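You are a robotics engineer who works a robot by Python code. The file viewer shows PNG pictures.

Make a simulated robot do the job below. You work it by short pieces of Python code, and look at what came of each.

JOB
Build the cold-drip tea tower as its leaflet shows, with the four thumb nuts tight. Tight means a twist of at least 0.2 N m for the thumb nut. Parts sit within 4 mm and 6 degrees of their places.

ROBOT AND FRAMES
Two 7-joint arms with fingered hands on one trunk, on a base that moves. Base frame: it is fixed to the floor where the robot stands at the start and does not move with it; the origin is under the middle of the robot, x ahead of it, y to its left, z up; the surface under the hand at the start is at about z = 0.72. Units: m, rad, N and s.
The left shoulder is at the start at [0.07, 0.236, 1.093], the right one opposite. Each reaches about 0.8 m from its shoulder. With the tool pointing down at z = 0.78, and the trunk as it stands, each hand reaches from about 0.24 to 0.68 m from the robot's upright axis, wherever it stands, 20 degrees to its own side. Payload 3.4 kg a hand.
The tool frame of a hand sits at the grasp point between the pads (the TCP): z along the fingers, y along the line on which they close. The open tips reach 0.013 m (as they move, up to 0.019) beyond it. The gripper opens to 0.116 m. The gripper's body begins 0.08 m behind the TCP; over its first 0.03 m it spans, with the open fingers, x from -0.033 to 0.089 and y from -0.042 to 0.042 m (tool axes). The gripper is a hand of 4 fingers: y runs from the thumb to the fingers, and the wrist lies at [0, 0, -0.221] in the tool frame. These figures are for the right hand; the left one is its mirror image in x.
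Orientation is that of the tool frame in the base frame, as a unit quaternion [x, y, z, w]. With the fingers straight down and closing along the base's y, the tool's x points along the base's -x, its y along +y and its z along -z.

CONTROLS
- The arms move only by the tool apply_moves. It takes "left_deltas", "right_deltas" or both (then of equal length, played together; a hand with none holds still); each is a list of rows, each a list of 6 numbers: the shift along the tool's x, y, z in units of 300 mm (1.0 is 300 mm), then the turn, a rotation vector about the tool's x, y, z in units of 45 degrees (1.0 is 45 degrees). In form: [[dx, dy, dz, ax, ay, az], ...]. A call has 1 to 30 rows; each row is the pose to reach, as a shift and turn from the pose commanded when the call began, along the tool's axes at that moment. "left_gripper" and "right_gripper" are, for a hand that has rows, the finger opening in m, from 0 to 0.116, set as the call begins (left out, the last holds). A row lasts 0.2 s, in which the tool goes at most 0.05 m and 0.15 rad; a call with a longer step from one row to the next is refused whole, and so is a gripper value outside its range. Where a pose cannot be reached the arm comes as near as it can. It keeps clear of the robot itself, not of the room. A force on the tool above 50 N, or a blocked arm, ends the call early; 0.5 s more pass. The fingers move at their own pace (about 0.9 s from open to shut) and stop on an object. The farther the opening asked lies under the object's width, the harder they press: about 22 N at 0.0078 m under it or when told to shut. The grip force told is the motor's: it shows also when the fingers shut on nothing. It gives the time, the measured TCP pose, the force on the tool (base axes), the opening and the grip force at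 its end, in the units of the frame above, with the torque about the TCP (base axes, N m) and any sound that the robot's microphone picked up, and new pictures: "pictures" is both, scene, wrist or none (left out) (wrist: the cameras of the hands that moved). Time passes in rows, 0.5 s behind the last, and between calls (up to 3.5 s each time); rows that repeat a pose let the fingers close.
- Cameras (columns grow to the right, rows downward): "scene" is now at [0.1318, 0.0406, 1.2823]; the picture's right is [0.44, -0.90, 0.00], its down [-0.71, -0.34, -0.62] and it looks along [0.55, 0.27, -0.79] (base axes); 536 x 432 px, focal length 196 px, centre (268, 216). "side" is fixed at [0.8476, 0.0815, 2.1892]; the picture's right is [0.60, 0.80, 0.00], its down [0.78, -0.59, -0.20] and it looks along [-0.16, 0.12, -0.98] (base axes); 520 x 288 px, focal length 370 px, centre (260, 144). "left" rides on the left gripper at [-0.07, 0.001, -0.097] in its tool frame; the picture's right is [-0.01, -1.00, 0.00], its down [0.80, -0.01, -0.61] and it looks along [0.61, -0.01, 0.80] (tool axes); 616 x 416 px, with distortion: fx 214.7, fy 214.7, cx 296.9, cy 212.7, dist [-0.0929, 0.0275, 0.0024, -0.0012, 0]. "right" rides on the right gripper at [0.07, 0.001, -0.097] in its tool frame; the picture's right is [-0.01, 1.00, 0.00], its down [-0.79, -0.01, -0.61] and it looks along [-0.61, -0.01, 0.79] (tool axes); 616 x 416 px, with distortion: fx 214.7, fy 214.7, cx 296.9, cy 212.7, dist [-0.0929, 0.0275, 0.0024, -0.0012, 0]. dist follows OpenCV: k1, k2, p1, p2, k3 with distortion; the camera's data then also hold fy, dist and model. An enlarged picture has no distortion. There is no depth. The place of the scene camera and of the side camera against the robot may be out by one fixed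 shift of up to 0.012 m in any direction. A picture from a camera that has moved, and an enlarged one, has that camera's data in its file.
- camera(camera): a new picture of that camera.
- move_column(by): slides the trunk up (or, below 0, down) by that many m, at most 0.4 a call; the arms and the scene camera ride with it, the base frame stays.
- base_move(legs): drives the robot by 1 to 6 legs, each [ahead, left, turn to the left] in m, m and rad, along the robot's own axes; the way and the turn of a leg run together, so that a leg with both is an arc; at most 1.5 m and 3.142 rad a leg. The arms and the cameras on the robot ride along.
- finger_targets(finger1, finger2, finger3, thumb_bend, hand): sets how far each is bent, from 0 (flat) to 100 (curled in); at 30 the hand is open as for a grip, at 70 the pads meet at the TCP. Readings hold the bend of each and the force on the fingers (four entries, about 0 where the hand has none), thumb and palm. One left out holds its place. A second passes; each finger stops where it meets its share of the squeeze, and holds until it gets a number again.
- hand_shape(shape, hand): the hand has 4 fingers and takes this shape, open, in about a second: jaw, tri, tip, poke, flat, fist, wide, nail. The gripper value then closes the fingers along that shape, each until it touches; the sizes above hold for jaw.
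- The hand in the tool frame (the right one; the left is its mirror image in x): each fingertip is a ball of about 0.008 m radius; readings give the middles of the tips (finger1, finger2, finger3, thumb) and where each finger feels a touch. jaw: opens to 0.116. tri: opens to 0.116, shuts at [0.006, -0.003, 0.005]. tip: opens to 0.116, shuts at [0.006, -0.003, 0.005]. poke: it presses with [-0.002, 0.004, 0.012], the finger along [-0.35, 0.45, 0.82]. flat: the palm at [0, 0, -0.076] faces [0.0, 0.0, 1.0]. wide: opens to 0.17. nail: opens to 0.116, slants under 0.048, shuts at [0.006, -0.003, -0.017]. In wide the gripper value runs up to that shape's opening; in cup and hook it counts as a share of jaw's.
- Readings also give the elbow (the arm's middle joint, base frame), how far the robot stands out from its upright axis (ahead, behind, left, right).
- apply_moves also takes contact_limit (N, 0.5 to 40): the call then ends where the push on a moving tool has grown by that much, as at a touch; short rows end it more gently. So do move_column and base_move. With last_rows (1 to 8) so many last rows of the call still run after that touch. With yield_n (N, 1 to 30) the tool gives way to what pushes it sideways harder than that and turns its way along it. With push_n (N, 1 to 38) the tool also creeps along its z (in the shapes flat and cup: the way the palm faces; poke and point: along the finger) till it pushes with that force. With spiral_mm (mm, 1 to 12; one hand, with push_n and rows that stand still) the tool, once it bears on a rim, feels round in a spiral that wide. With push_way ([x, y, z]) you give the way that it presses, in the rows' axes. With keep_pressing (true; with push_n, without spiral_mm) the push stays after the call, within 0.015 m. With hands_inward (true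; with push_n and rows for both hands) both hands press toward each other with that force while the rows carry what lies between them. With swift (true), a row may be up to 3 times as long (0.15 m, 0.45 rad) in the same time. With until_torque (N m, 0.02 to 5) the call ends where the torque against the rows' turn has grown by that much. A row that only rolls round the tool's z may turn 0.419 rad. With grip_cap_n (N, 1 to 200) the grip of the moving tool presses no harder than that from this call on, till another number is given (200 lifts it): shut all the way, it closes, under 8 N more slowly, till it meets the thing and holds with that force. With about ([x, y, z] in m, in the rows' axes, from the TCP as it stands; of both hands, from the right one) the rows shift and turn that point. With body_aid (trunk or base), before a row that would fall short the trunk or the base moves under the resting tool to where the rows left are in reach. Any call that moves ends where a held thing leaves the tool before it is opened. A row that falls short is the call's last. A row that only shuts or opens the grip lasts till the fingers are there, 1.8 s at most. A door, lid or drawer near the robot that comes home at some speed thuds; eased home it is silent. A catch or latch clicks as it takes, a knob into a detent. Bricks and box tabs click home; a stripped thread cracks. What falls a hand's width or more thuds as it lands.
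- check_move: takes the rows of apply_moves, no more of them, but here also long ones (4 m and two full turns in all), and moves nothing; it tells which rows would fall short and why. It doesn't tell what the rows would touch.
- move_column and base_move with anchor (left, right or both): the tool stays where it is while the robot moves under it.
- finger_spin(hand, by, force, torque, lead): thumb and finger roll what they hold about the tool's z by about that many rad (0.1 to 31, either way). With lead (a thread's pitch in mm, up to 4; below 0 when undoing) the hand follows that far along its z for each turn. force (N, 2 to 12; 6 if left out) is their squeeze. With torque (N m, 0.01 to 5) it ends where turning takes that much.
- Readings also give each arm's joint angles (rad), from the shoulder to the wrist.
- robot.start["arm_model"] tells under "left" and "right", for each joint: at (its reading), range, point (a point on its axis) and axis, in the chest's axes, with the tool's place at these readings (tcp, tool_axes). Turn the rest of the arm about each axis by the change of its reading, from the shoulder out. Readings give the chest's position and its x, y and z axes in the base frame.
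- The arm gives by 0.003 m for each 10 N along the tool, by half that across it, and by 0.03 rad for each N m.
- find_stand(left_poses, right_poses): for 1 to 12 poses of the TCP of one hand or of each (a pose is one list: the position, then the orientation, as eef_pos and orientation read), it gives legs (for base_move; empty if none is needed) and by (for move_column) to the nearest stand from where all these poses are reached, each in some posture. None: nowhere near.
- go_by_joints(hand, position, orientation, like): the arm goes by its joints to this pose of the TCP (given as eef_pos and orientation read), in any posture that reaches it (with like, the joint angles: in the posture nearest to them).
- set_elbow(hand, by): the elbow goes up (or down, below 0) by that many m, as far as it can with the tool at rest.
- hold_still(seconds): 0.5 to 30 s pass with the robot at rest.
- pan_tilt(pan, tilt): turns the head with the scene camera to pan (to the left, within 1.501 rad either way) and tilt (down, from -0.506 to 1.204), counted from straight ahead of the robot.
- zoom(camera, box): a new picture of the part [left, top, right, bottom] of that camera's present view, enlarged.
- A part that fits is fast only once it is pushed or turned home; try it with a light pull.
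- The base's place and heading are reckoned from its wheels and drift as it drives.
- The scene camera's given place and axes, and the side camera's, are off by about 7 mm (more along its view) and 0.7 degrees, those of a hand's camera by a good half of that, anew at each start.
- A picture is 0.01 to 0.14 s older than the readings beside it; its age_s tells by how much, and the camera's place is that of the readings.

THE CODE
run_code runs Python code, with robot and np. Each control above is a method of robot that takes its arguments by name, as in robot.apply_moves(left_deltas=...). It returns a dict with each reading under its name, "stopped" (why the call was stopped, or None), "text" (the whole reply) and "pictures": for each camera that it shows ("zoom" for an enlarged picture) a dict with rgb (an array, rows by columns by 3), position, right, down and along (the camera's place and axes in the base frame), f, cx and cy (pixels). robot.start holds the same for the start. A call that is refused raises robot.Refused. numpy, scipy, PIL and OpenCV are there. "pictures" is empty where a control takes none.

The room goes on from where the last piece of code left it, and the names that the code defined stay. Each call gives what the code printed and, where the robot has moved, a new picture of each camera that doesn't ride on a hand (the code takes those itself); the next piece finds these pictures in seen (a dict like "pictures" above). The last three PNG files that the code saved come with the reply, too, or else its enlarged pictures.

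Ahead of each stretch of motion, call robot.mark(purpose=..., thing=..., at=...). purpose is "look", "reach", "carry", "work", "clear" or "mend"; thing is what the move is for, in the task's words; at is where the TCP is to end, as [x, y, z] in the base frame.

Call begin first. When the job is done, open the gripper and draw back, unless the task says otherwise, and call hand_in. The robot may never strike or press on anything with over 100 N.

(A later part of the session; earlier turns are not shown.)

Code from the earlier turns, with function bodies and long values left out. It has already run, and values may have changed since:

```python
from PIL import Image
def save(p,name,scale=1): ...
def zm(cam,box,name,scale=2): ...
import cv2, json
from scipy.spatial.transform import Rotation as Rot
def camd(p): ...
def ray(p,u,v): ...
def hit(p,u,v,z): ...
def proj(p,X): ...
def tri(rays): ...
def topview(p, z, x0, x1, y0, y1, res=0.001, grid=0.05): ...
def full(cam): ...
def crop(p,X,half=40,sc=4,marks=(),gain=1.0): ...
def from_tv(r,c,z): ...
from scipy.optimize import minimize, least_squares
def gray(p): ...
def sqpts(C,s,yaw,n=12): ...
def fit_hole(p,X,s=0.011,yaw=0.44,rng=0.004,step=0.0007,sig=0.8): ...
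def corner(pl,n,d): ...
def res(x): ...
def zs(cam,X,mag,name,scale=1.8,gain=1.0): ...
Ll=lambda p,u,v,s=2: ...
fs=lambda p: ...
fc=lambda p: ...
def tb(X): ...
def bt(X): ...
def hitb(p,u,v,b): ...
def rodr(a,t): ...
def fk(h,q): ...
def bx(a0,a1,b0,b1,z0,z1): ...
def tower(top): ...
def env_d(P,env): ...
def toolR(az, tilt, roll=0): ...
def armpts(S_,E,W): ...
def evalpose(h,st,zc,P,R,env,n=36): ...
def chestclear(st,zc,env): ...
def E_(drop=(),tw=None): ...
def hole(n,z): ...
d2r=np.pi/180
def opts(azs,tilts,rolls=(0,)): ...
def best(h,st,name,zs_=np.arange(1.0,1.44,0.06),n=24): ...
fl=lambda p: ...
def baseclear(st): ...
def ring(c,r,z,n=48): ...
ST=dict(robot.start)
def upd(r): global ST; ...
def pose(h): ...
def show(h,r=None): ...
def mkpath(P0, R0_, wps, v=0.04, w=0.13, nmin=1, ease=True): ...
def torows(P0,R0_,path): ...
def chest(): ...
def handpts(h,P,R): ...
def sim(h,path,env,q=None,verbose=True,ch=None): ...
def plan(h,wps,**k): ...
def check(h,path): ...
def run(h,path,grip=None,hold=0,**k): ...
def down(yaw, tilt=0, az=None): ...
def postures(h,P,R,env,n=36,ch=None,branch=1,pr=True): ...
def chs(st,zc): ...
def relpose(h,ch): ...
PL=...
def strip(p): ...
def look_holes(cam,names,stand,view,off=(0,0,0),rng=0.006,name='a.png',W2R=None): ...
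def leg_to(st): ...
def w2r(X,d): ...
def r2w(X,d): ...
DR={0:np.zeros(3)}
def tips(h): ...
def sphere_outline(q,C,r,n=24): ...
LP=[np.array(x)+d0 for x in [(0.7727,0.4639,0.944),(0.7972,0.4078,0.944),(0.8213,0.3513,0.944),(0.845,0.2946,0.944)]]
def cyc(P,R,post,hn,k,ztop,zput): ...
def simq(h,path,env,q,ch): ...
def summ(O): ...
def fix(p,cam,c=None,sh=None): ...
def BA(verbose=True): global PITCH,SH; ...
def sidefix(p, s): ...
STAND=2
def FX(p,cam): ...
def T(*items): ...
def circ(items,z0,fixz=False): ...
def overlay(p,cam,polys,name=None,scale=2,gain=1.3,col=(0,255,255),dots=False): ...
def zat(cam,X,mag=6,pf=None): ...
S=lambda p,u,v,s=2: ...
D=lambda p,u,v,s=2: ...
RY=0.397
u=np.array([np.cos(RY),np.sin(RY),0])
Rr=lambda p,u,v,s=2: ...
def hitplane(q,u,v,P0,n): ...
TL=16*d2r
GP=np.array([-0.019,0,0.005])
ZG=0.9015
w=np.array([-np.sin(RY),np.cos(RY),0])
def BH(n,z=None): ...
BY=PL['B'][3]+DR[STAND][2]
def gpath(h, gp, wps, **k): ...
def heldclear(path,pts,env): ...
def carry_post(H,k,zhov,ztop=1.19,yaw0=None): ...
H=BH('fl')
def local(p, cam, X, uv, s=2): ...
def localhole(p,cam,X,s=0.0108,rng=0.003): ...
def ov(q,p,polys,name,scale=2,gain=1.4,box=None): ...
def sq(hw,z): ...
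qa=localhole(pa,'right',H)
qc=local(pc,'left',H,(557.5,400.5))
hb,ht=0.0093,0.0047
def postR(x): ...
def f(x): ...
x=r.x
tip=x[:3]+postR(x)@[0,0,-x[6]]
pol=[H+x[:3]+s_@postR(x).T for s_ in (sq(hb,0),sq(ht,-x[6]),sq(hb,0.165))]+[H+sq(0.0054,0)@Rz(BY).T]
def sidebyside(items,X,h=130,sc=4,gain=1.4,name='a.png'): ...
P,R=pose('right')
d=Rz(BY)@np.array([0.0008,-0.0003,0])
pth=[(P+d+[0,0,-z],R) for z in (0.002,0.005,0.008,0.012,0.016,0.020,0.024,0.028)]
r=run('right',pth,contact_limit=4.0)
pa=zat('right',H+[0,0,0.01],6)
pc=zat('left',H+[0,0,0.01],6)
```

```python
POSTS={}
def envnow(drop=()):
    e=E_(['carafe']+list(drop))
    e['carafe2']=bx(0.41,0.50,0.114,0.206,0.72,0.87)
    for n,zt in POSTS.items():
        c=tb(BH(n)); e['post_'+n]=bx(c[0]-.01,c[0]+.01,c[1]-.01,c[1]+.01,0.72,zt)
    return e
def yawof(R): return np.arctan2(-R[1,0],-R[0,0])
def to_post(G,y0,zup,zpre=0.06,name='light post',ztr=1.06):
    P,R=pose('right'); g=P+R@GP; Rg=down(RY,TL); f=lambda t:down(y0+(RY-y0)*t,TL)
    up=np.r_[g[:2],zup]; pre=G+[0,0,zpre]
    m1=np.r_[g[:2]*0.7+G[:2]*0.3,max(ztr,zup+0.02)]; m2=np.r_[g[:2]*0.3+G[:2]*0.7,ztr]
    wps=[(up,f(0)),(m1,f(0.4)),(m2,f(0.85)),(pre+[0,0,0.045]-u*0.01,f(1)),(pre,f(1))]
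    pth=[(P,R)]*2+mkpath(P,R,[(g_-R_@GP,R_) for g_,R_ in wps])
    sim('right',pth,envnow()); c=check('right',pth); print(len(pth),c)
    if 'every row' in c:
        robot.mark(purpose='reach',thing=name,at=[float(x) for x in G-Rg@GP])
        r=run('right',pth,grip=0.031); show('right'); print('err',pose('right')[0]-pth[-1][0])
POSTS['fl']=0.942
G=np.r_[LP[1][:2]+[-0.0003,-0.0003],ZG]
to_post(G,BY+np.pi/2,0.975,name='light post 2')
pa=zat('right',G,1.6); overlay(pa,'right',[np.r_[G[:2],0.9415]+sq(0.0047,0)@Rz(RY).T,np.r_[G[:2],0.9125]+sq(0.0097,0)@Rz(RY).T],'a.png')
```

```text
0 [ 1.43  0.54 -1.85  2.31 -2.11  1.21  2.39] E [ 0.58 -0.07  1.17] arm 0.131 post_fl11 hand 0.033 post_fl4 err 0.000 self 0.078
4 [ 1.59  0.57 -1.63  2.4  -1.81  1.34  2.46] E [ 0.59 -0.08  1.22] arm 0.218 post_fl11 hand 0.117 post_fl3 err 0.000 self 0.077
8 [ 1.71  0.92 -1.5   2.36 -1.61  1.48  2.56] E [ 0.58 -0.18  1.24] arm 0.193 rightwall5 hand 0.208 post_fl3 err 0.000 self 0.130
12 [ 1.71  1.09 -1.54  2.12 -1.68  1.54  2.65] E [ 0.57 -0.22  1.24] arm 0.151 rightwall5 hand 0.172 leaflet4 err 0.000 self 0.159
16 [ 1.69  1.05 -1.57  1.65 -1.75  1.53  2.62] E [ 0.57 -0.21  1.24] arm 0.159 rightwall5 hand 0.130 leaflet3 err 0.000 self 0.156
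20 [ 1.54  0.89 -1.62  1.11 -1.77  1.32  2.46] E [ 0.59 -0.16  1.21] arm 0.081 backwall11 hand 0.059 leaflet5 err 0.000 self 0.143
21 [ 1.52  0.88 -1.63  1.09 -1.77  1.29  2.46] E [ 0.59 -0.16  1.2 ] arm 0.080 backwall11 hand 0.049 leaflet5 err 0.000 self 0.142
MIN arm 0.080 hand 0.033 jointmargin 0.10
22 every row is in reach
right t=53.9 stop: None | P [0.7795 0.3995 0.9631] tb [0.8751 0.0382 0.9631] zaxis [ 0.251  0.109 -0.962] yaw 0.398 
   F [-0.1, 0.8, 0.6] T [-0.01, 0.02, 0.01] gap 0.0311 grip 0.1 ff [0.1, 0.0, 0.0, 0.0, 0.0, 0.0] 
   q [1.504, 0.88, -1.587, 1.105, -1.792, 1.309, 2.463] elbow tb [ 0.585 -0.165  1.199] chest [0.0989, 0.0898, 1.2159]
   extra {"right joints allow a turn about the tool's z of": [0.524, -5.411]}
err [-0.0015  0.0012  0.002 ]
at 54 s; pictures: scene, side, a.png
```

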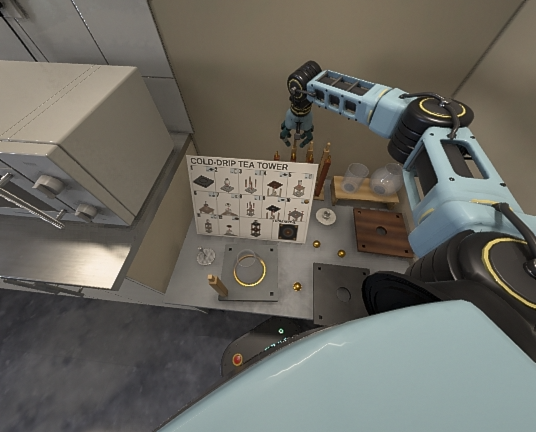

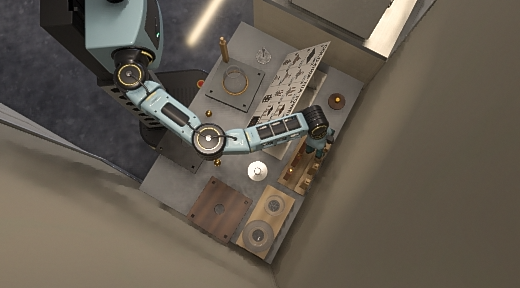

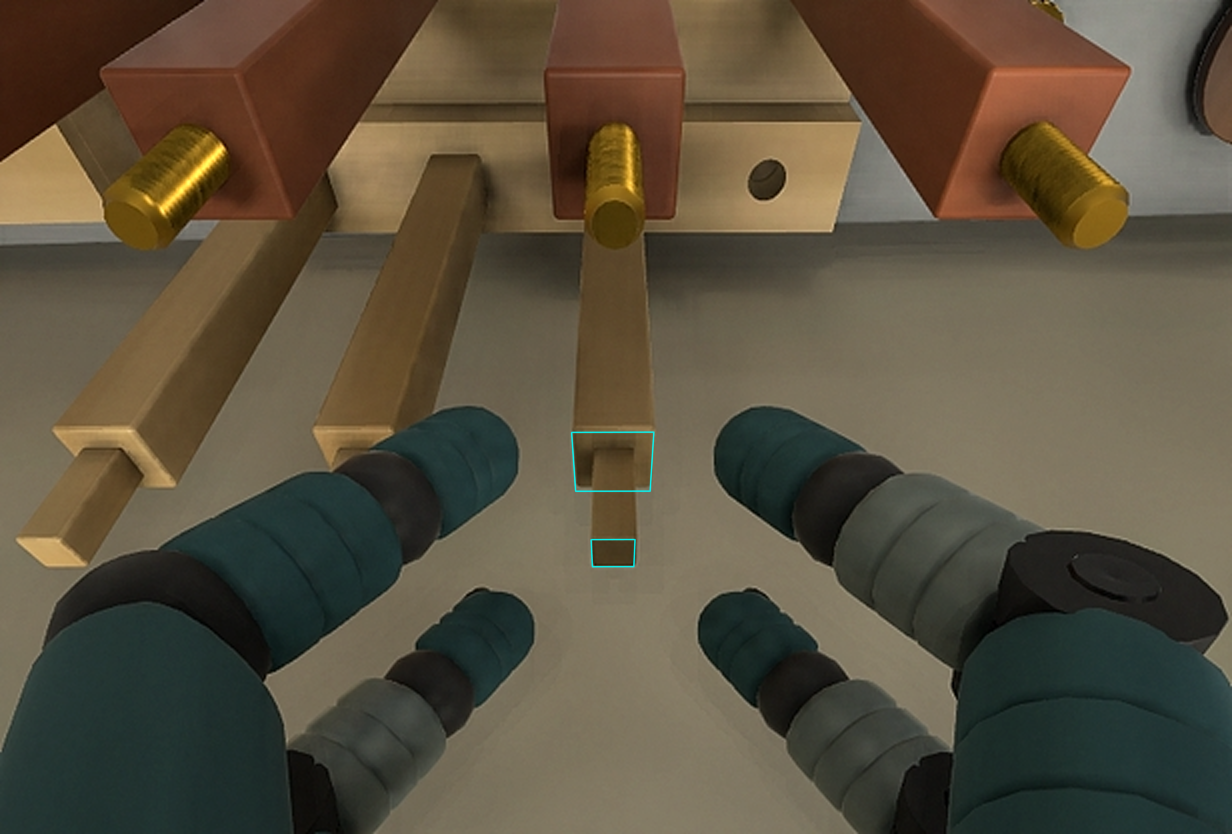

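```python
def pinch_post(G):
    Rg=down(RY,TL); Tg=G-Rg@GP
    r=run('right',plan('right',[(Tg+[0,0,0.04]+w*0.0007,Rg),(Tg+w*0.0003,Rg)],v=0.02)); print('err',pose('right')[0]-Tg,ST['right_wrist_force'],ST['right_finger forces'])
    P,R=pose('right'); r=run('right',[(P,R)]*2,grip=0.0); print('grip',ST['right_finger forces'],ST['right_fingertips'],ST['right_wrist_force'])
    ff=ST['right_finger forces']; return ff[1]>10 and ff[2]>10
def bring(H,k,zhov,name,offx=0.003,ztop=1.19,L=0.18):
    Y=BY+k*np.pi/2; H2=H-offx*np.array([np.cos(Y),np.sin(Y),0])
    pth=carry_post(H2,k,zhov,ztop)
    P,R=pose('right'); postpts=np.array([GP+R.T@np.array([0,0,-z]) for z in np.linspace(0,L,10)])
    sim('right',pth,envnow(),verbose=False); hc=heldclear(pth[4:],postpts,envnow(['light'] if 'light' in name else ['dark','light'])); print(hc); c=check('right',pth); print(len(pth),c)
    if 'every row' in c and min(v for k_,v in hc.items() if k_ not in('table',))>0.008:
        robot.mark(purpose='carry',thing=name,at=[float(x) for x in pth[-1][0]-[0,0,0.03]])
        r=run('right',pth); show('right'); print('err',pose('right')[0]-pth[-1][0]); return True
if pinch_post(G):
    H=BH('bl')
    if bring(H,1,ZG+0.029,'light post 2'):
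        pa=zat('right',H+[0,0,0.01],6); pc=zat('left',H+[0,0,0.01],6)
        px=sidebyside([(pa,'right'),(pc,'left')],H+[0,0,0.008],150,4)
```

```text
err [ 0.0004  0.0016 -0.0005] [-0.3, -0.4, 0.1] [0.1, 0.0, 0.0, 0.0, 0.1, 0.1]
grip [0.1, 18.7, 18.7, 0.0, 0.0, 0.1] [[0.0193, 0.0063, 0.0037], [-0.019, 0.0159, 0.0043], [-0.0188, -0.0143, 0.0038], [0.0174, -0.0034, 0.0037]] [0.0, -0.5, -0.7]
{'backwall': 0.054, 'table': 0.026, 'leaflet': 0.025, 'dark': 0.038, 'carafe2': 0.04}
26 every row is in reach
right t=63.7 stop: None | P [0.3848 0.4164 0.9266] tb [0.5234 0.2181 0.9266] zaxis [-0.128  0.239 -0.963] yaw 2.078 
   F [-0.3, -0.1, -0.4] T [-0.03, -0.02, -0.02] gap 0.0038 grip 22.2 ff [0.1, 18.9, 18.9, 0.0, 0.0, 0.1] 
   q [1.426, 0.78, -1.663, 2.033, -1.82, 1.176, 1.808] elbow tb [ 0.592 -0.14   1.185] chest [0.0974, 0.0902, 1.2194]
   extra {'right_touch': [None, [-0.0188, 0.0109, 0.0041], [-0.0182, -0.0091, 0.0047], None], "right joints allow a turn about the tool's z of": [1.222, -4.712]}
err [-0.0015 -0.0008 -0.0035]
at 64 s; pictures: scene, side, a.png
```

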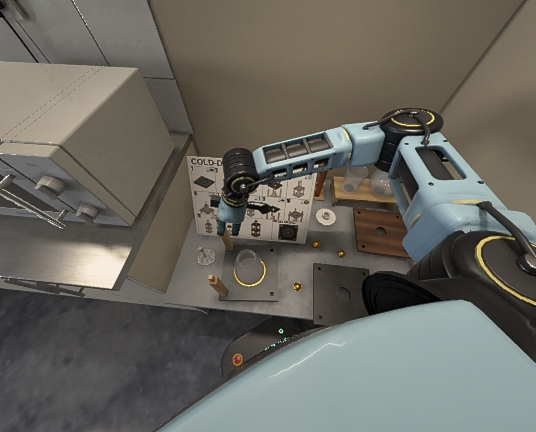

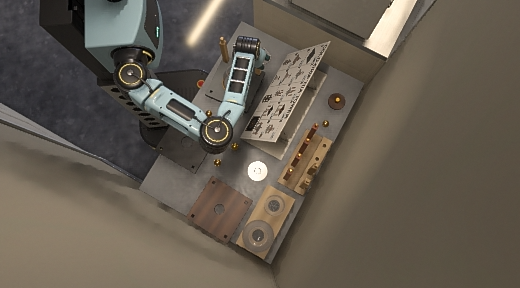

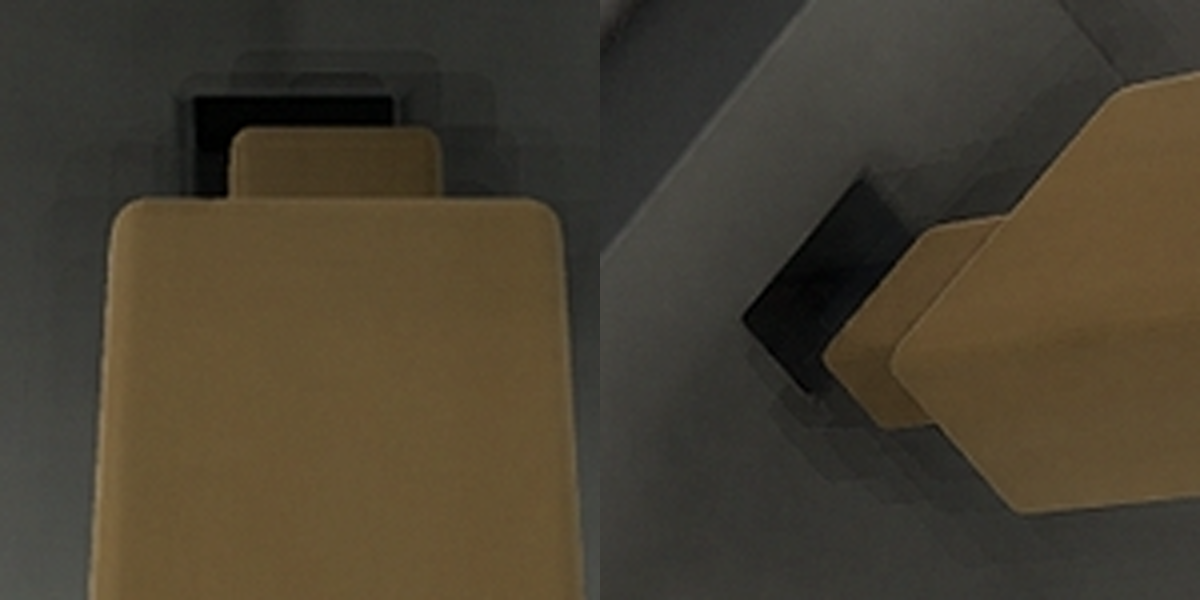

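```python
def reloff(H,items,yaw=None,zprior=None):
    yaw=BY if yaw is None else yaw; Rb=Rz(yaw); qs=[]
    for p,cam,uvh,lh,uvt,lt in items:
        qs.append((local(p,cam,H+Rb@np.array(lh),px(*uvh),1),px(*uvt),np.array(lt)))
    def f(x):
        r=[]
        for q,uv,lt in qs: r+=list((proj(q,H+Rb@(x+lt))-uv)/0.5)
        if zprior is not None: r.append((x[2]-zprior)/0.001)
        return r
    r=least_squares(f,[0,0,0.005],x_scale=0.001); print('offset (plate axes)',r.x,'res',r.fun.round(1)); return r.x
o=reloff(H,[(pa,'right',(294,96),(0,-0.005,0),(336,127),(0,-0.0048,0)),(pc,'left',(742,318),(-0.0053,0.0053,0),(821,358),(-0.0049,0.0049,0))])
```

```text
offset (plate axes) [-0.0021 -0.0027  0.0093] res [ 1.1 -0.4  0.3 -1.5]
at 64 s; pictures: none, as the robot has not moved
```

```python
def nudge(dx,dy,dz,yaw=None,h='right'):
    P,R=pose(h); d=Rz(BY if yaw is None else yaw)@np.array([dx,dy,dz])
    r=run(h,[(P+d,R)]); print('moved',Rz(-(BY if yaw is None else yaw))@(pose(h)[0]-P),'rot',Rot.from_matrix(pose(h)[1]@R.T).as_rotvec(),'F',ST[h+'_wrist_force'])
nudge(0.0021,0.0025,-0.0045)
pa=zat('right',H+[0,0,0.01],6); pc=zat('left',H+[0,0,0.01],6)
px=sidebyside([(pa,'right'),(pc,'left')],H+[0,0,0.005],110,4)
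```

```text
moved [ 0.0038  0.0027 -0.0028] rot [0. 0. 0.] F [0.3, 1.1, -0.3]
at 64 s; pictures: scene, side, a.png
```

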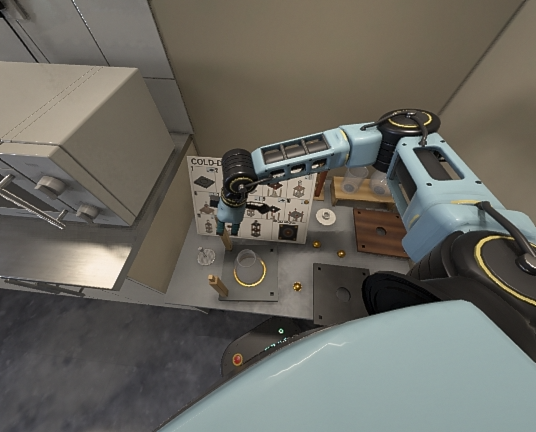

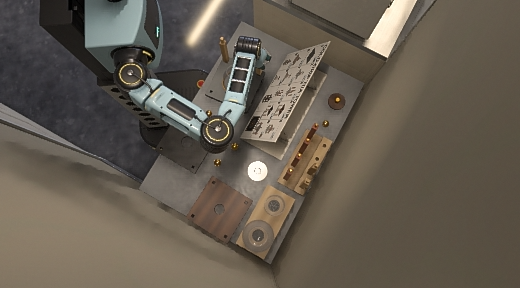

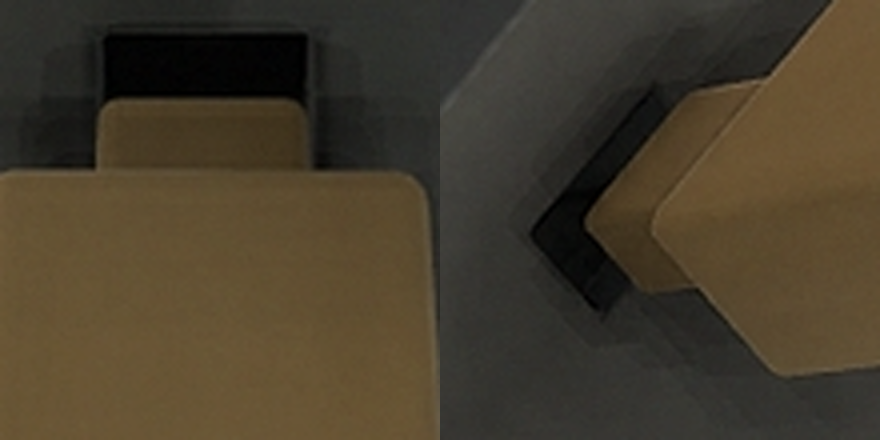

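```python
o=reloff(H,[(pa,'right',(206,33),(0,-0.005,0),(204,97),(0,-0.0048,0)),(pc,'left',(530,233),(-0.0053,0.0053,0),(583,222),(-0.0049,0.0049,0))])
def insert(o,depth=0.027,lim=4.0,yaw=None,h='right'):
    P,R=pose(h); d=Rz(BY if yaw is None else yaw)@np.array([-o[0],-o[1],0])
    zs_=np.r_[0.002,0.005,np.arange(0.008,depth+1e-6,0.004)]
    r=run(h,[(P+d+[0,0,-z],R) for z in zs_],contact_limit=lim); print(ST['stopped'],'| P',pose(h)[0],'moved',pose(h)[0]-P,'F',ST[h+'_wrist_force'],ST[h+'_finger forces'])
insert(o,0.029)
pa=zat('right',H+[0,0,0.01],6); pc=zat('left',H+[0,0,0.01],6)
px=sidebyside([(pa,'right'),(pc,'left')],H+[0,0,0.005],200,2)
```

```text
offset (plate axes) [0.0001 0.0003 0.0057] res [ 0.4 -0.2  0.1 -0.5]
stopped in row 8 (right hand): the force on the tool changed by as much as was asked; the commanded pose now lies on the row's line, as far along as the tool got | P [0.387  0.4209 0.8999] moved [ 0.0002  0.0003 -0.0239] F [-0.9, -0.8, 0.9] [0.0, 21.2, 20.9, 0.0, 0.1, 0.0]
at 67 s; pictures: scene, side, a.png
```

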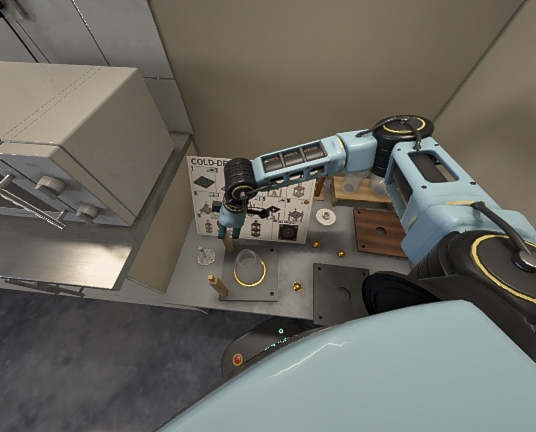

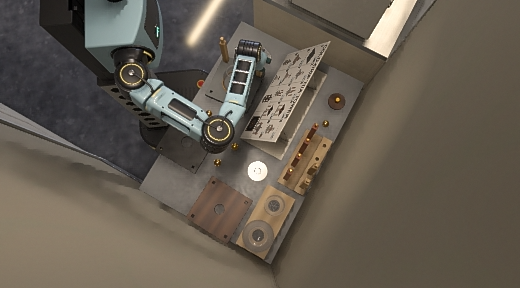

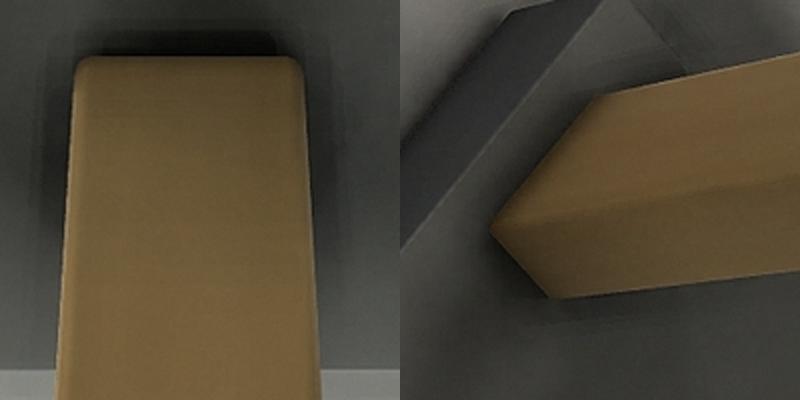

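```python
POSTS['bl']=0.942
_sim=sim
def sim(h,path,env,q=None,verbose=False,ch=None):
    if verbose: return _sim(h,path,env,q,True,ch)
    import io,contextlib
    b=io.StringIO()
    with contextlib.redirect_stdout(b): qq=_sim(h,path,env,q,True,ch)
    L=b.getvalue().strip().split('\n'); print(L[-1],'| end',L[-2]); return qq
def show(h,r=None):
    P,R=pose(h)
    print(h,'t=%.1f'%ST['clock'],'stop:',ST['stopped'],'| P',P,'tb',tb(P),'z',R[:,2].round(3),'yaw %.3f'%yawof(R),'F',ST[h+'_wrist_force'],'T',ST[h+'_ft_torque'],'gap',ST[h+'_finger_gap'],'ff',ST[h+'_finger forces'],
      'q',np.round(ST[h+'_joint angles'],2),'elbow',tb(np.array(ST[h+'_elbow'])).round(2),'chestz',ST['chest position'][2],[ (k,v) for k,v in ST.items() if 'sound' in k or 'heard' in k or 'mic' in k])
G=np.r_[LP[2][:2]+[-0.0003,-0.0003],ZG]
to_post(G,BY+np.pi/2,0.975,name='light post 3')
def postview(G,zt=0.9415,zs_=0.9125,ht=0.0047):
    p=zat('right',G+[0,0,0.02],2.5); q=FX(p,'right')
    ov(q,p,[np.r_[G[:2],zt]+sq(ht,0)@Rz(RY).T,np.r_[G[:2],zs_]+sq(0.0097,0)@Rz(RY).T],'a.png',1.2,1.3); return p
pa=postview(G)
```

```text
MIN arm 0.082 hand 0.030 jointmargin 0.42 | end 21 [ 1.49  1.05 -1.59  1.21 -1.78  1.27  2.4 ] E [ 0.57 -0.21  1.21] arm 0.082 backwall11 hand 0.048 leaflet5 err 0.000 self 0.156
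22 every row is in reach
right t=73.0 stop: None | P [0.8036 0.34   0.9627] tb [ 0.8722 -0.0259  0.9627] z [ 0.257  0.11  -0.96 ] yaw 0.398 F [0.2, 0.1, -0.3] T [-0.01, 0.0, -0.02] gap 0.03 ff [0.1, 0.0, 0.1, 0.1, 0.0, 0.0] q [ 1.44  1.07 -1.52  1.24 -1.82  1.29  2.41] elbow [ 0.57 -0.22  1.2 ] chestz 1.2224 []
err [-0.0018 -0.001   0.0016]
at 73 s; pictures: scene, side, a.png
```

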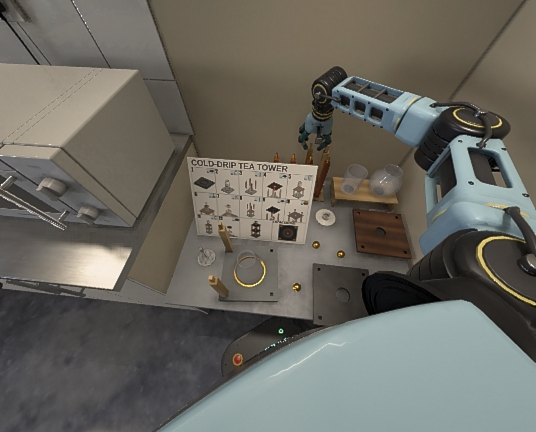

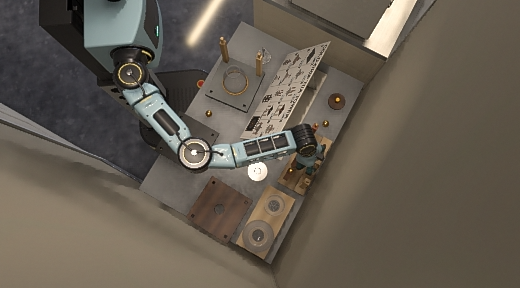

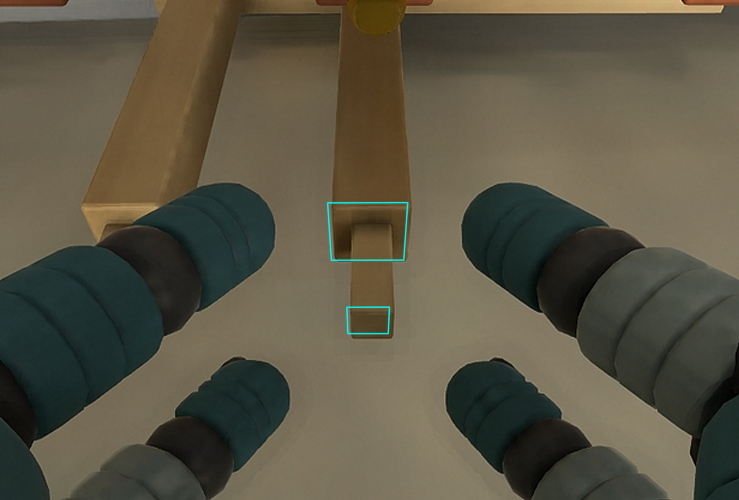

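```python
if pinch_post(G+w*0.0009):
    H=BH('fr')
    if bring(H,2,ZG+0.029,'light post 3',offx=0.0015):
        pa=zat('right',H+[0,0,0.01],6); pc=zat('left',H+[0,0,0.01],6); pb=zat('scene',H+[0,0,0.01],6)
        px=sidebyside([(pa,'right'),(pc,'left'),(pb,'scene')],H+[0,0,0.007],110,4)
```

```text
err [ 0.003  -0.0004 -0.0012] [0.8, -0.6, -1.2] [0.0, 0.0, 0.0, 0.1, 0.0, 0.1]
grip [0.1, 19.3, 19.2, 0.0, 0.1, 0.0] [[0.0187, 0.0061, 0.0034], [-0.0185, 0.0165, 0.0043], [-0.0193, -0.014, 0.0034], [0.0174, -0.0029, 0.0029]] [-0.1, 0.4, -0.5]
MIN arm 0.056 hand 0.023 jointmargin 0.04 | end 35 [ 1.34  0.99 -1.66  2.4  -1.6   1.38  0.34] E [ 0.58 -0.2   1.18] arm 0.171 rightwall5 hand 0.117 carafe25 err 0.000 self 0.117
{'backwall': 0.055, 'table': 0.026, 'leaflet': 0.025, 'dark': 0.037, 'carafe2': 0.037}
36 right hand would fall short: row 28 (row 28: joint 4 at its end (1 is at the shoulder); short by 0.062 m and 5.829 rad; another posture of the arm reaches the last pose; with body_aid the robot looks for a place from which the rows are in reach)
at 76 s; pictures: scene, side
```

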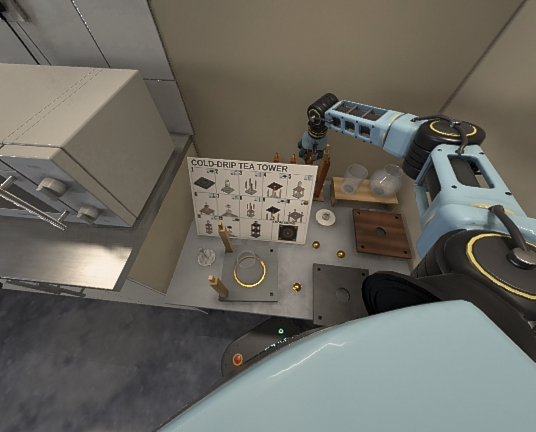

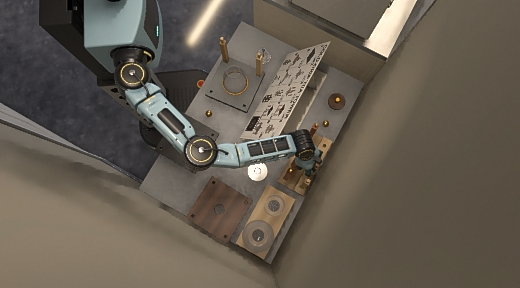

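```python
def torows(P0,R0_,path):
    out=[];prev=np.zeros(3)
    for p,R in path:
        v=Rot.from_matrix(R0_.T@R).as_rotvec(); n=np.linalg.norm(v)
        if n>1e-6: v=min([v+v/n*2*np.pi*k for k in(-1,0,1)],key=lambda a:np.linalg.norm(a-prev))
        prev=v; out.append([float(x) for x in np.r_[R0_.T@(p-P0)/0.3,v/(np.pi/4)]])
    return out
def carry_post(H,k,zhov,ztop=1.19,yaw0=None):
    P,R=pose('right'); G=P+R@GP; Y=BY+k*np.pi/2; f=lambda t:down(RY+(Y-RY)*t,TL)
    over=G-u*0.17; over[2]=ztop
    mid=np.r_[over[:2]*0.4+H[:2]*0.6,max(ztop-0.03,zhov+0.06)]
    a=[(P+[0,0,z],R) for z in (0.008,0.02,0.036)]
    P1=a[-1][0]
    wps=[(G+[0,0,0.17]-u*0.005,f(0)),(np.r_[(G-u*0.05)[:2],ztop-0.02],f(0.12)),(over,f(0.42)),(mid,f(0.8)),(np.r_[H[:2],zhov+0.055],f(1)),(np.r_[H[:2],zhov],f(1))]
    return a+mkpath(P1,R,[(g-R_@GP,R_) for g,R_ in wps])
if bring(H,2,ZG+0.029,'light post 3',offx=0.0):
    pa=zat('right',H+[0,0,0.01],6); pc=zat('left',H+[0,0,0.01],6); pb=zat('scene',H+[0,0,0.01],6)
    px=sidebyside([(pa,'right'),(pc,'left'),(pb,'scene')],H+[0,0,0.007],110,4)
```

```text
MIN arm 0.072 hand 0.023 jointmargin 0.05 | end 35 [ 1.32  0.99 -1.64  2.41 -1.61  1.38  0.35] E [ 0.58 -0.2   1.18] arm 0.171 rightwall5 hand 0.117 carafe25 err 0.000 self 0.116
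{'backwall': 0.055, 'table': 0.026, 'leaflet': 0.026, 'dark': 0.037, 'carafe2': 0.038}
36 every row is in reach
right t=85.3 stop: None | P [0.3332 0.2441 0.9298] tb [0.4046 0.083  0.9298] z [-0.247 -0.133 -0.96 ] yaw -2.624 F [0.1, -0.1, -0.1] T [0.01, -0.02, 0.0] gap 0.0033 ff [0.0, 19.2, 19.2, 0.0, 0.1, 0.0] q [ 1.31  0.99 -1.63  2.4  -1.61  1.38  0.34] elbow [ 0.57 -0.2   1.18] chestz 1.2231 []
err [-0.0011  0.0015 -0.0003]
at 85 s; pictures: scene, side, a.png
```

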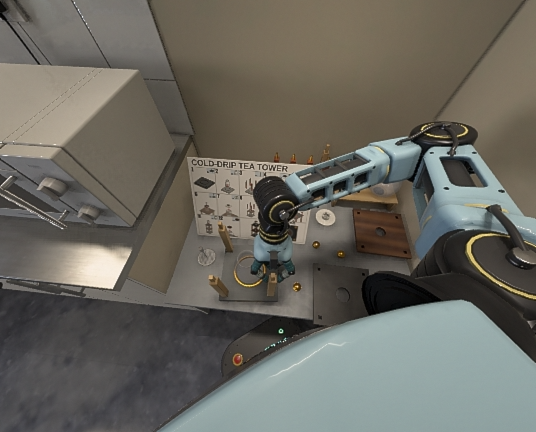

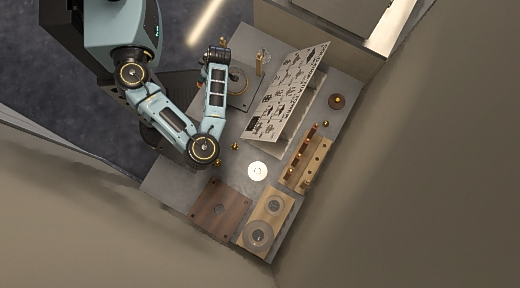

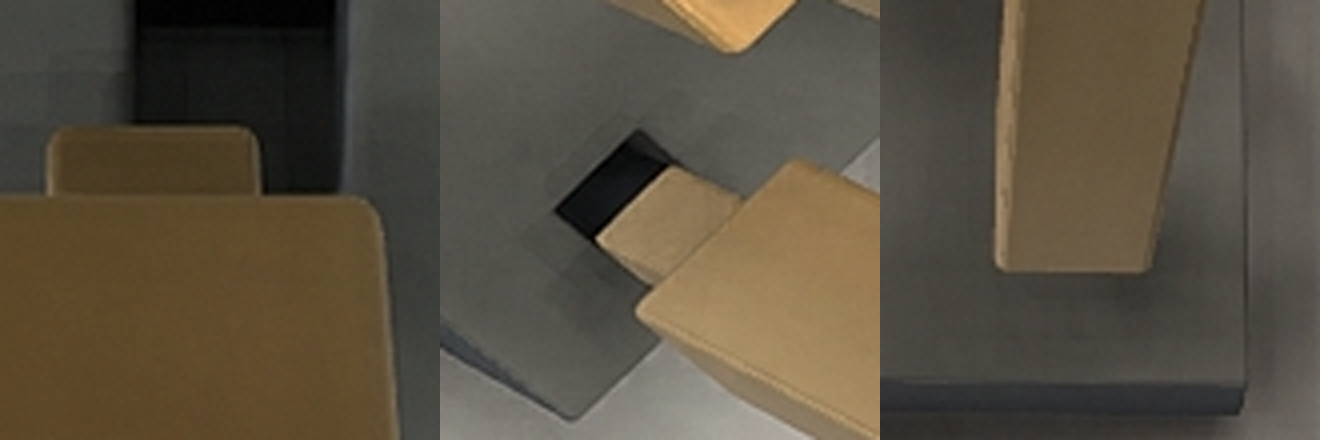

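```python
px=sidebyside([(pa,'right'),(pc,'left')],H+[0,0,0.004],140,3)
```

```text
at 85 s; pictures: a.png
```

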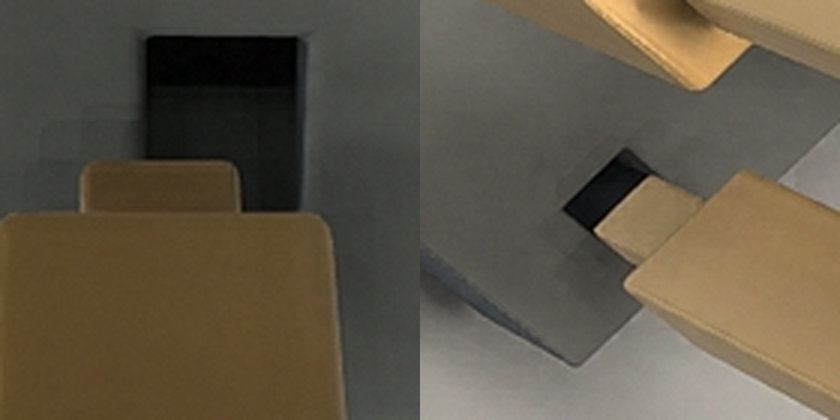

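```python
o=reloff(H,[(pa,'right',(222,36),(0.005,0,0),(160,159),(0.0048,0,0)),(pc,'left',(594.5,178),(0,0.0053,0),(621,202),(0,0.0049,0))])
nudge(-o[0],-o[1],-(o[2]-0.004))
pa=zat('right',H+[0,0,0.01],6); pc=zat('left',H+[0,0,0.01],6)
px=sidebyside([(pa,'right'),(pc,'left')],H+[0,0,0.002],110,4)
```

```text
offset (plate axes) [-0.0018  0.0039  0.0125] res [-0.1 -0.1  0.   0.3]
moved [ 0.0023 -0.0052 -0.0076] rot [0. 0. 0.] F [0.1, -0.3, -0.2]
at 86 s; pictures: scene, side, a.png
```

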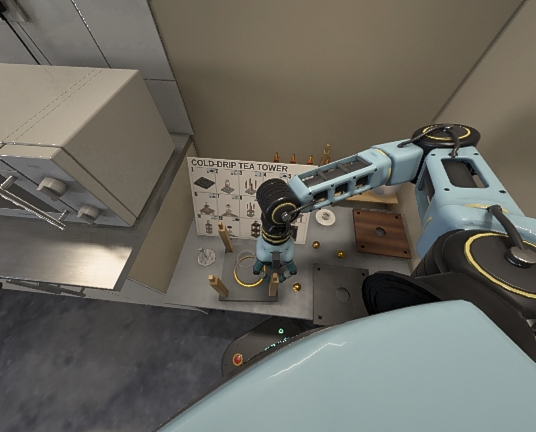

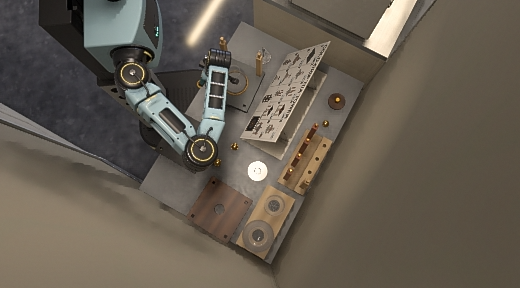

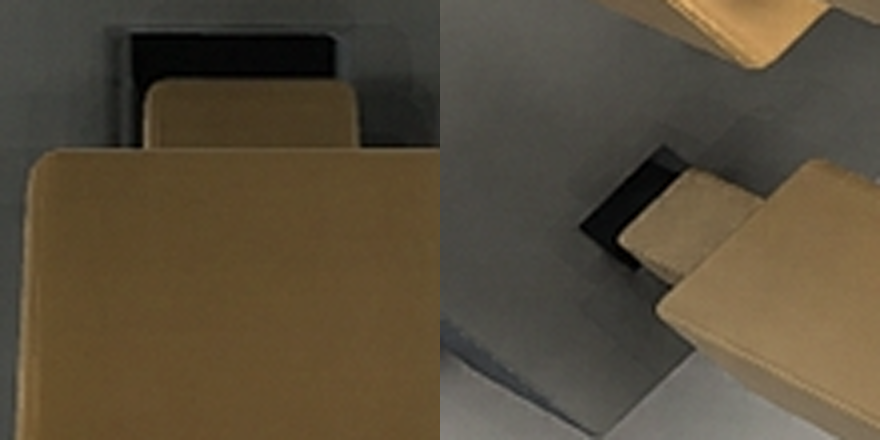

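```python
o=reloff(H,[(pa,'right',(233,33),(0.005,0,0),(252,78),(0.0048,0,0)),(pc,'left',(621.5,185.5),(0,0.0053,0),(651,204),(0,0.0049,0))])
insert(o,0.029)
if pose('right')[0][2]<0.9025 and ST['stopped']:
    POSTS['fr']=0.942
    G=np.r_[LP[3][:2]+[-0.0003,-0.0003],ZG]
    to_post(G,BY+np.pi,0.975,name='light post 4'); pa=postview(G)
```

```text
offset (plate axes) [-0.     -0.001   0.0041] res [ 0.1  0.2 -0.  -0.6]
stopped in row 8 (right hand): the force on the tool changed by as much as was asked; the commanded pose now lies on the row's line, as far along as the tool got | P [0.3374 0.2428 0.9008] moved [-0.0003  0.0021 -0.0214] F [-0.2, -0.7, 0.7] [0.1, 21.3, 21.4, 0.1, 0.0, 0.0]
MIN arm 0.022 hand 0.033 jointmargin 0.01 | end 31 [ 1.37  1.2  -1.45  1.27 -1.8   1.27  2.3 ] E [ 0.55 -0.25  1.2 ] arm 0.084 backwall11 hand 0.064 leaflet5 err 0.000 self 0.167
32 every row is in reach
right t=97.0 stop: None | P [0.8296 0.2835 0.961 ] tb [ 0.8723 -0.0881  0.961 ] z [ 0.253  0.097 -0.962] yaw 0.398 F [0.1, 0.0, -0.1] T [0.01, 0.0, -0.01] gap 0.0317 ff [0.0, 0.0, 0.1, 0.1, 0.0, 0.1] q [ 1.39  1.21 -1.47  1.28 -1.8   1.28  2.31] elbow [ 0.56 -0.25  1.2 ] chestz 1.221 []
err [ 0.0002 -0.0005 -0.0001]
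at 97 s; pictures: scene, side, a.png
```

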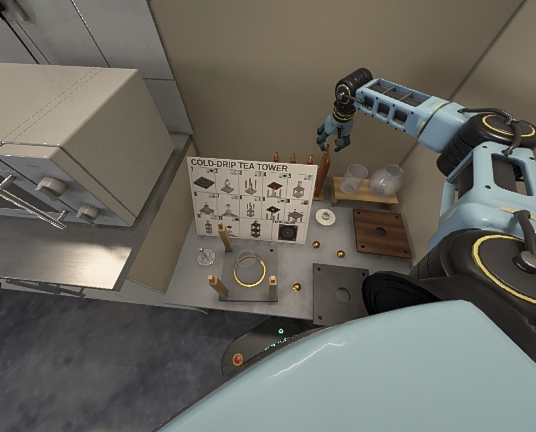

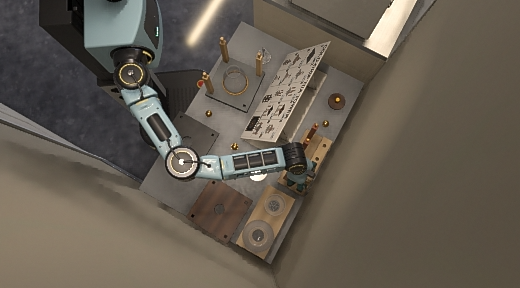

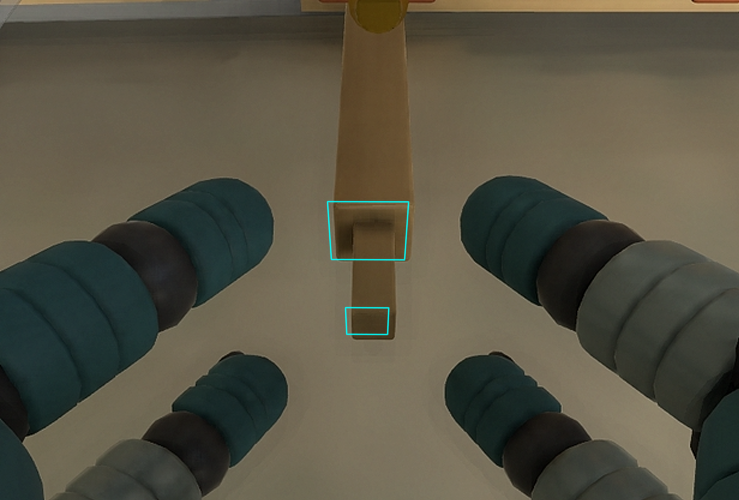

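```python
if pinch_post(G+w*0.0012):
    H=BH('br')
    if bring(H,1,ZG+0.029,'light post 4',offx=0.0015):
        pa=zat('right',H+[0,0,0.01],6); pc=zat('left',H+[0,0,0.01],6); pb=zat('scene',H+[0,0,0.01],6)
        px=sidebyside([(pa,'right'),(pc,'left'),(pb,'scene')],H+[0,0,0.003],140,3)
```

```text
err [-0.0041  0.0001  0.0005] [0.2, -0.7, 0.2] [0.0, 0.0, 0.1, 0.0, 0.0, 0.1]
grip [0.0, 19.2, 19.0, 0.0, 0.0, 0.0] [[0.0193, 0.0054, 0.0029], [-0.0189, 0.0153, 0.0039], [-0.0185, -0.0156, 0.0035], [0.0191, -0.004, 0.0037]] [0.4, -0.1, -0.8]
MIN arm 0.038 hand 0.025 jointmargin 0.08 | end 25 [ 1.33  1.38 -1.63  2.38 -1.81  1.12  1.54] E [ 0.53 -0.29  1.2 ] arm 0.078 rightwall5 hand 0.123 post_fr3 err 0.000 self 0.157
{'backwall': 0.062, 'table': 0.026, 'leaflet': 0.049, 'stand': 0.07, 'dark': 0.034, 'carafe2': 0.043}
26 every row is in reach
right t=110.1 stop: None | P [0.4581 0.288  0.9294] tb [0.5365 0.0708 0.9294] z [-0.134  0.236 -0.962] yaw 2.074 F [0.6, -0.1, -1.2] T [-0.01, 0.0, 0.0] gap 0.0067 ff [0.1, 19.2, 19.1, 0.0, 0.0, 0.0] q [ 1.29  1.37 -1.59  2.37 -1.82  1.13  1.54] elbow [ 0.53 -0.29  1.2 ] chestz 1.2238 []
err [-0.0004  0.0005 -0.0007]
at 113 s; pictures: scene, side, a.png
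```

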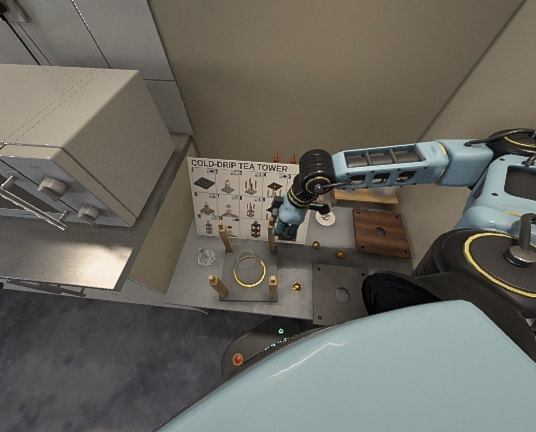

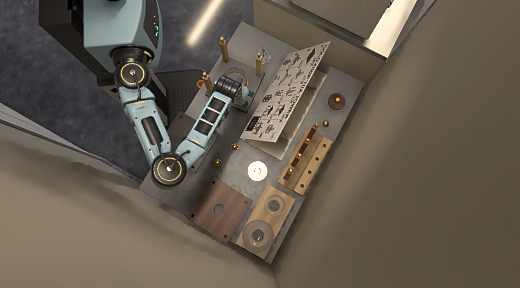

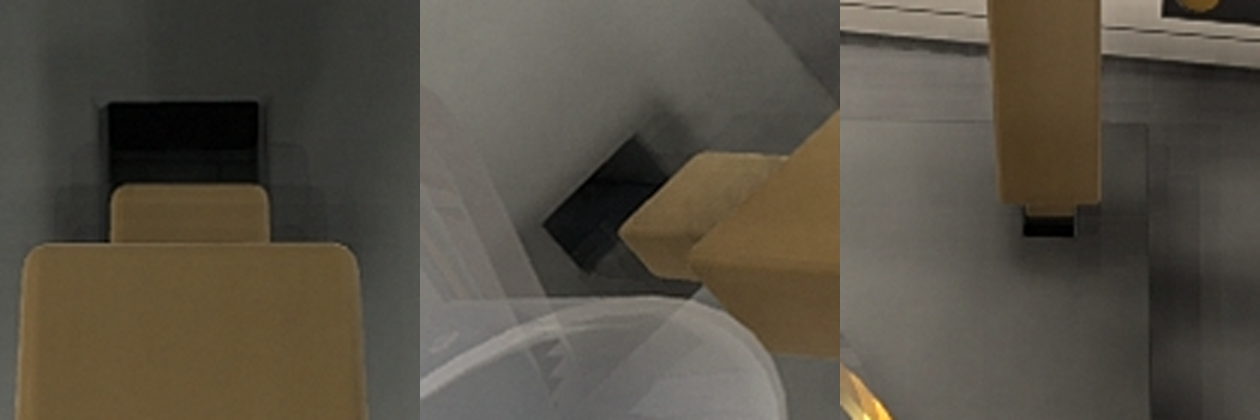

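```python
o=reloff(H,[(pa,'right',(183,102),(0,-0.005,0),(190,183),(0,-0.0048,0)),(pc,'left',(542,224),(-0.0053,0.0053,0),(617,233),(-0.0049,0.0049,0)),(pb,'scene',(1048.5,237),(-0.0051,0,0),(1051,217),(-0.0048,0,0))])
insert(o,0.033)
pa=zat('right',H+[0,0,0.01],6); pc=zat('left',H+[0,0,0.01],6); pb=zat('scene',H+[0,0,0.01],6)
px=sidebyside([(pa,'right'),(pc,'left'),(pb,'scene')],H+[0,0,0.003],180,2)
```

```text
offset (plate axes) [-0.0004  0.0002  0.0108] res [ 0.7 -0.5  0.6 -0.7 -1.6  0. ]
stopped in row 9 (right hand): the force on the tool changed by as much as was asked; the commanded pose now lies on the row's line, as far along as the tool got | P [0.4596 0.2877 0.9033] moved [ 0.0015 -0.0003 -0.0261] F [-0.5, 1.1, 0.0] [0.0, 20.0, 20.1, 0.1, 0.0, 0.0]
at 121 s; pictures: scene, side, a.png
```

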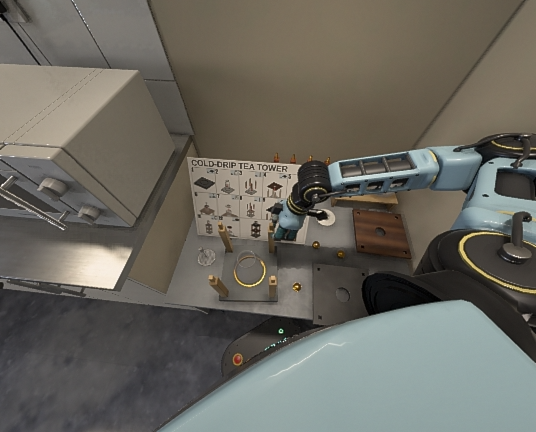

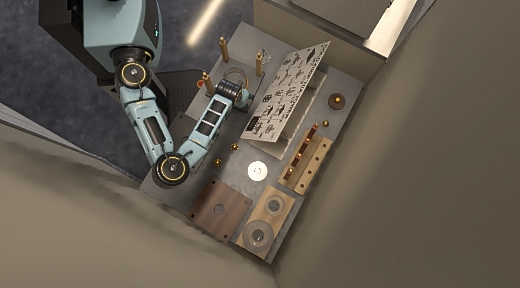

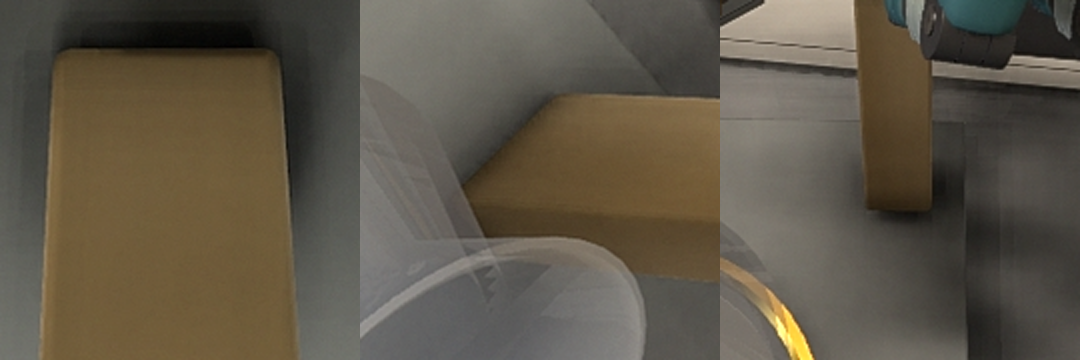

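```python
POSTS['br']=0.942
WP=w2r(PL['W'][:3],DR[STAND]); WY=PL['W'][3]+DR[STAND][2]; print(WP,WY,tb(WP))
TP=-28*d2r
def plategrip(C,yaw,rh=0.0194,hw=0.0945,dz=0.006):
    uu=np.array([np.cos(yaw),np.sin(yaw),0]); return C-uu*(rh+hw)/2-[0,0,dz]
Gw=plategrip(WP,WY); Rw=down(WY+np.pi/2,TP)
P,R=pose('right'); g=P+R@GP
BC=w2r(PL['B'][:3],DR[STAND])
Gt=plategrip(BC+[0,0,0.21],BY); Rt=down(BY+np.pi/2,TP)
def W_(wps): return [(np.asarray(g_)-R_@GP,R_) for g_,R_ in wps]
for dz in [0,0.08,0.14]:
    o_,Rb=chest(); ch=(o_+[0,0,dz],Rb)
    p1=mkpath(P,R,W_([(g+[0,0,0.07],R),(bt([0.58,-0.12,0.96]),down(WY+np.pi/2,0)),(Gw+[0,0,0.07]+w*0.01,Rw),(Gw,Rw)]))
    p2=mkpath(*p1[-1],W_([(Gw+[0,0,0.04]+w*0.005,Rw),(bt([0.53,-0.2,0.93]),Rw),(bt([0.45,-0.03,0.99]),Rt),(Gt+[0,0,0.02],Rt),(Gt,Rt)]))
    print('dz',dz); q=sim('right',p1,envnow(['light']),ch=ch); q=sim('right',p2,envnow(['light']),q=q,ch=ch)
```

```text
[ 0.7255 -0.02    0.7478] 0.37871236058716584 [ 0.6511 -0.3206  0.7478]
dz 0
MIN arm -0.012 hand 0.054 jointmargin 0.07 | end 16 [ 1.    1.62 -2.    1.77 -2.16  1.03  1.18] E [ 0.47 -0.34  1.21] arm 0.030 rightwall5 hand 0.055 rightwall5 err 0.000 self 0.185
MIN arm -0.005 hand 0.058 jointmargin -0.14 | end 17 [ 1.33  0.29 -1.57  1.95 -1.51  1.99  2.24] E [ 0.56 -0.01  1.16] arm 0.164 post_fl11 hand 0.081 post_fl3 err 0.000 self 0.086
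dz 0.08
MIN arm 0.000 hand 0.054 jointmargin 0.16 | end 16 [ 0.83  1.33 -2.03  1.47 -2.13  0.83  1.27] E [ 0.51 -0.3   1.23] arm 0.071 rightwall5 hand 0.055 rightwall5 err 0.000 self 0.176
MIN arm 0.014 hand 0.058 jointmargin -0.04 | end 17 [ 1.15  0.28 -1.64  1.85 -1.75  1.93  2.16] E [ 0.55 -0.02  1.19] arm 0.164 post_fl11 hand 0.081 post_fl3 err 0.000 self 0.078
dz 0.14
MIN arm 0.015 hand 0.054 jointmargin 0.28 | end 16 [ 0.69  1.1  -2.03  1.17 -2.03  0.7   1.26] E [ 0.52 -0.26  1.24] arm 0.109 rightwall5 hand 0.055 rightwall5 err 0.000 self 0.159
MIN arm 0.035 hand 0.058 jointmargin 0.10 | end 17 [ 1.03  0.26 -1.69  1.72 -1.9   1.85  2.08] E [ 0.53 -0.02  1.22] arm 0.164 post_fl11 hand 0.081 post_fl3 err 0.000 self 0.070
at 121 s; pictures: none, as the robot has not moved
```

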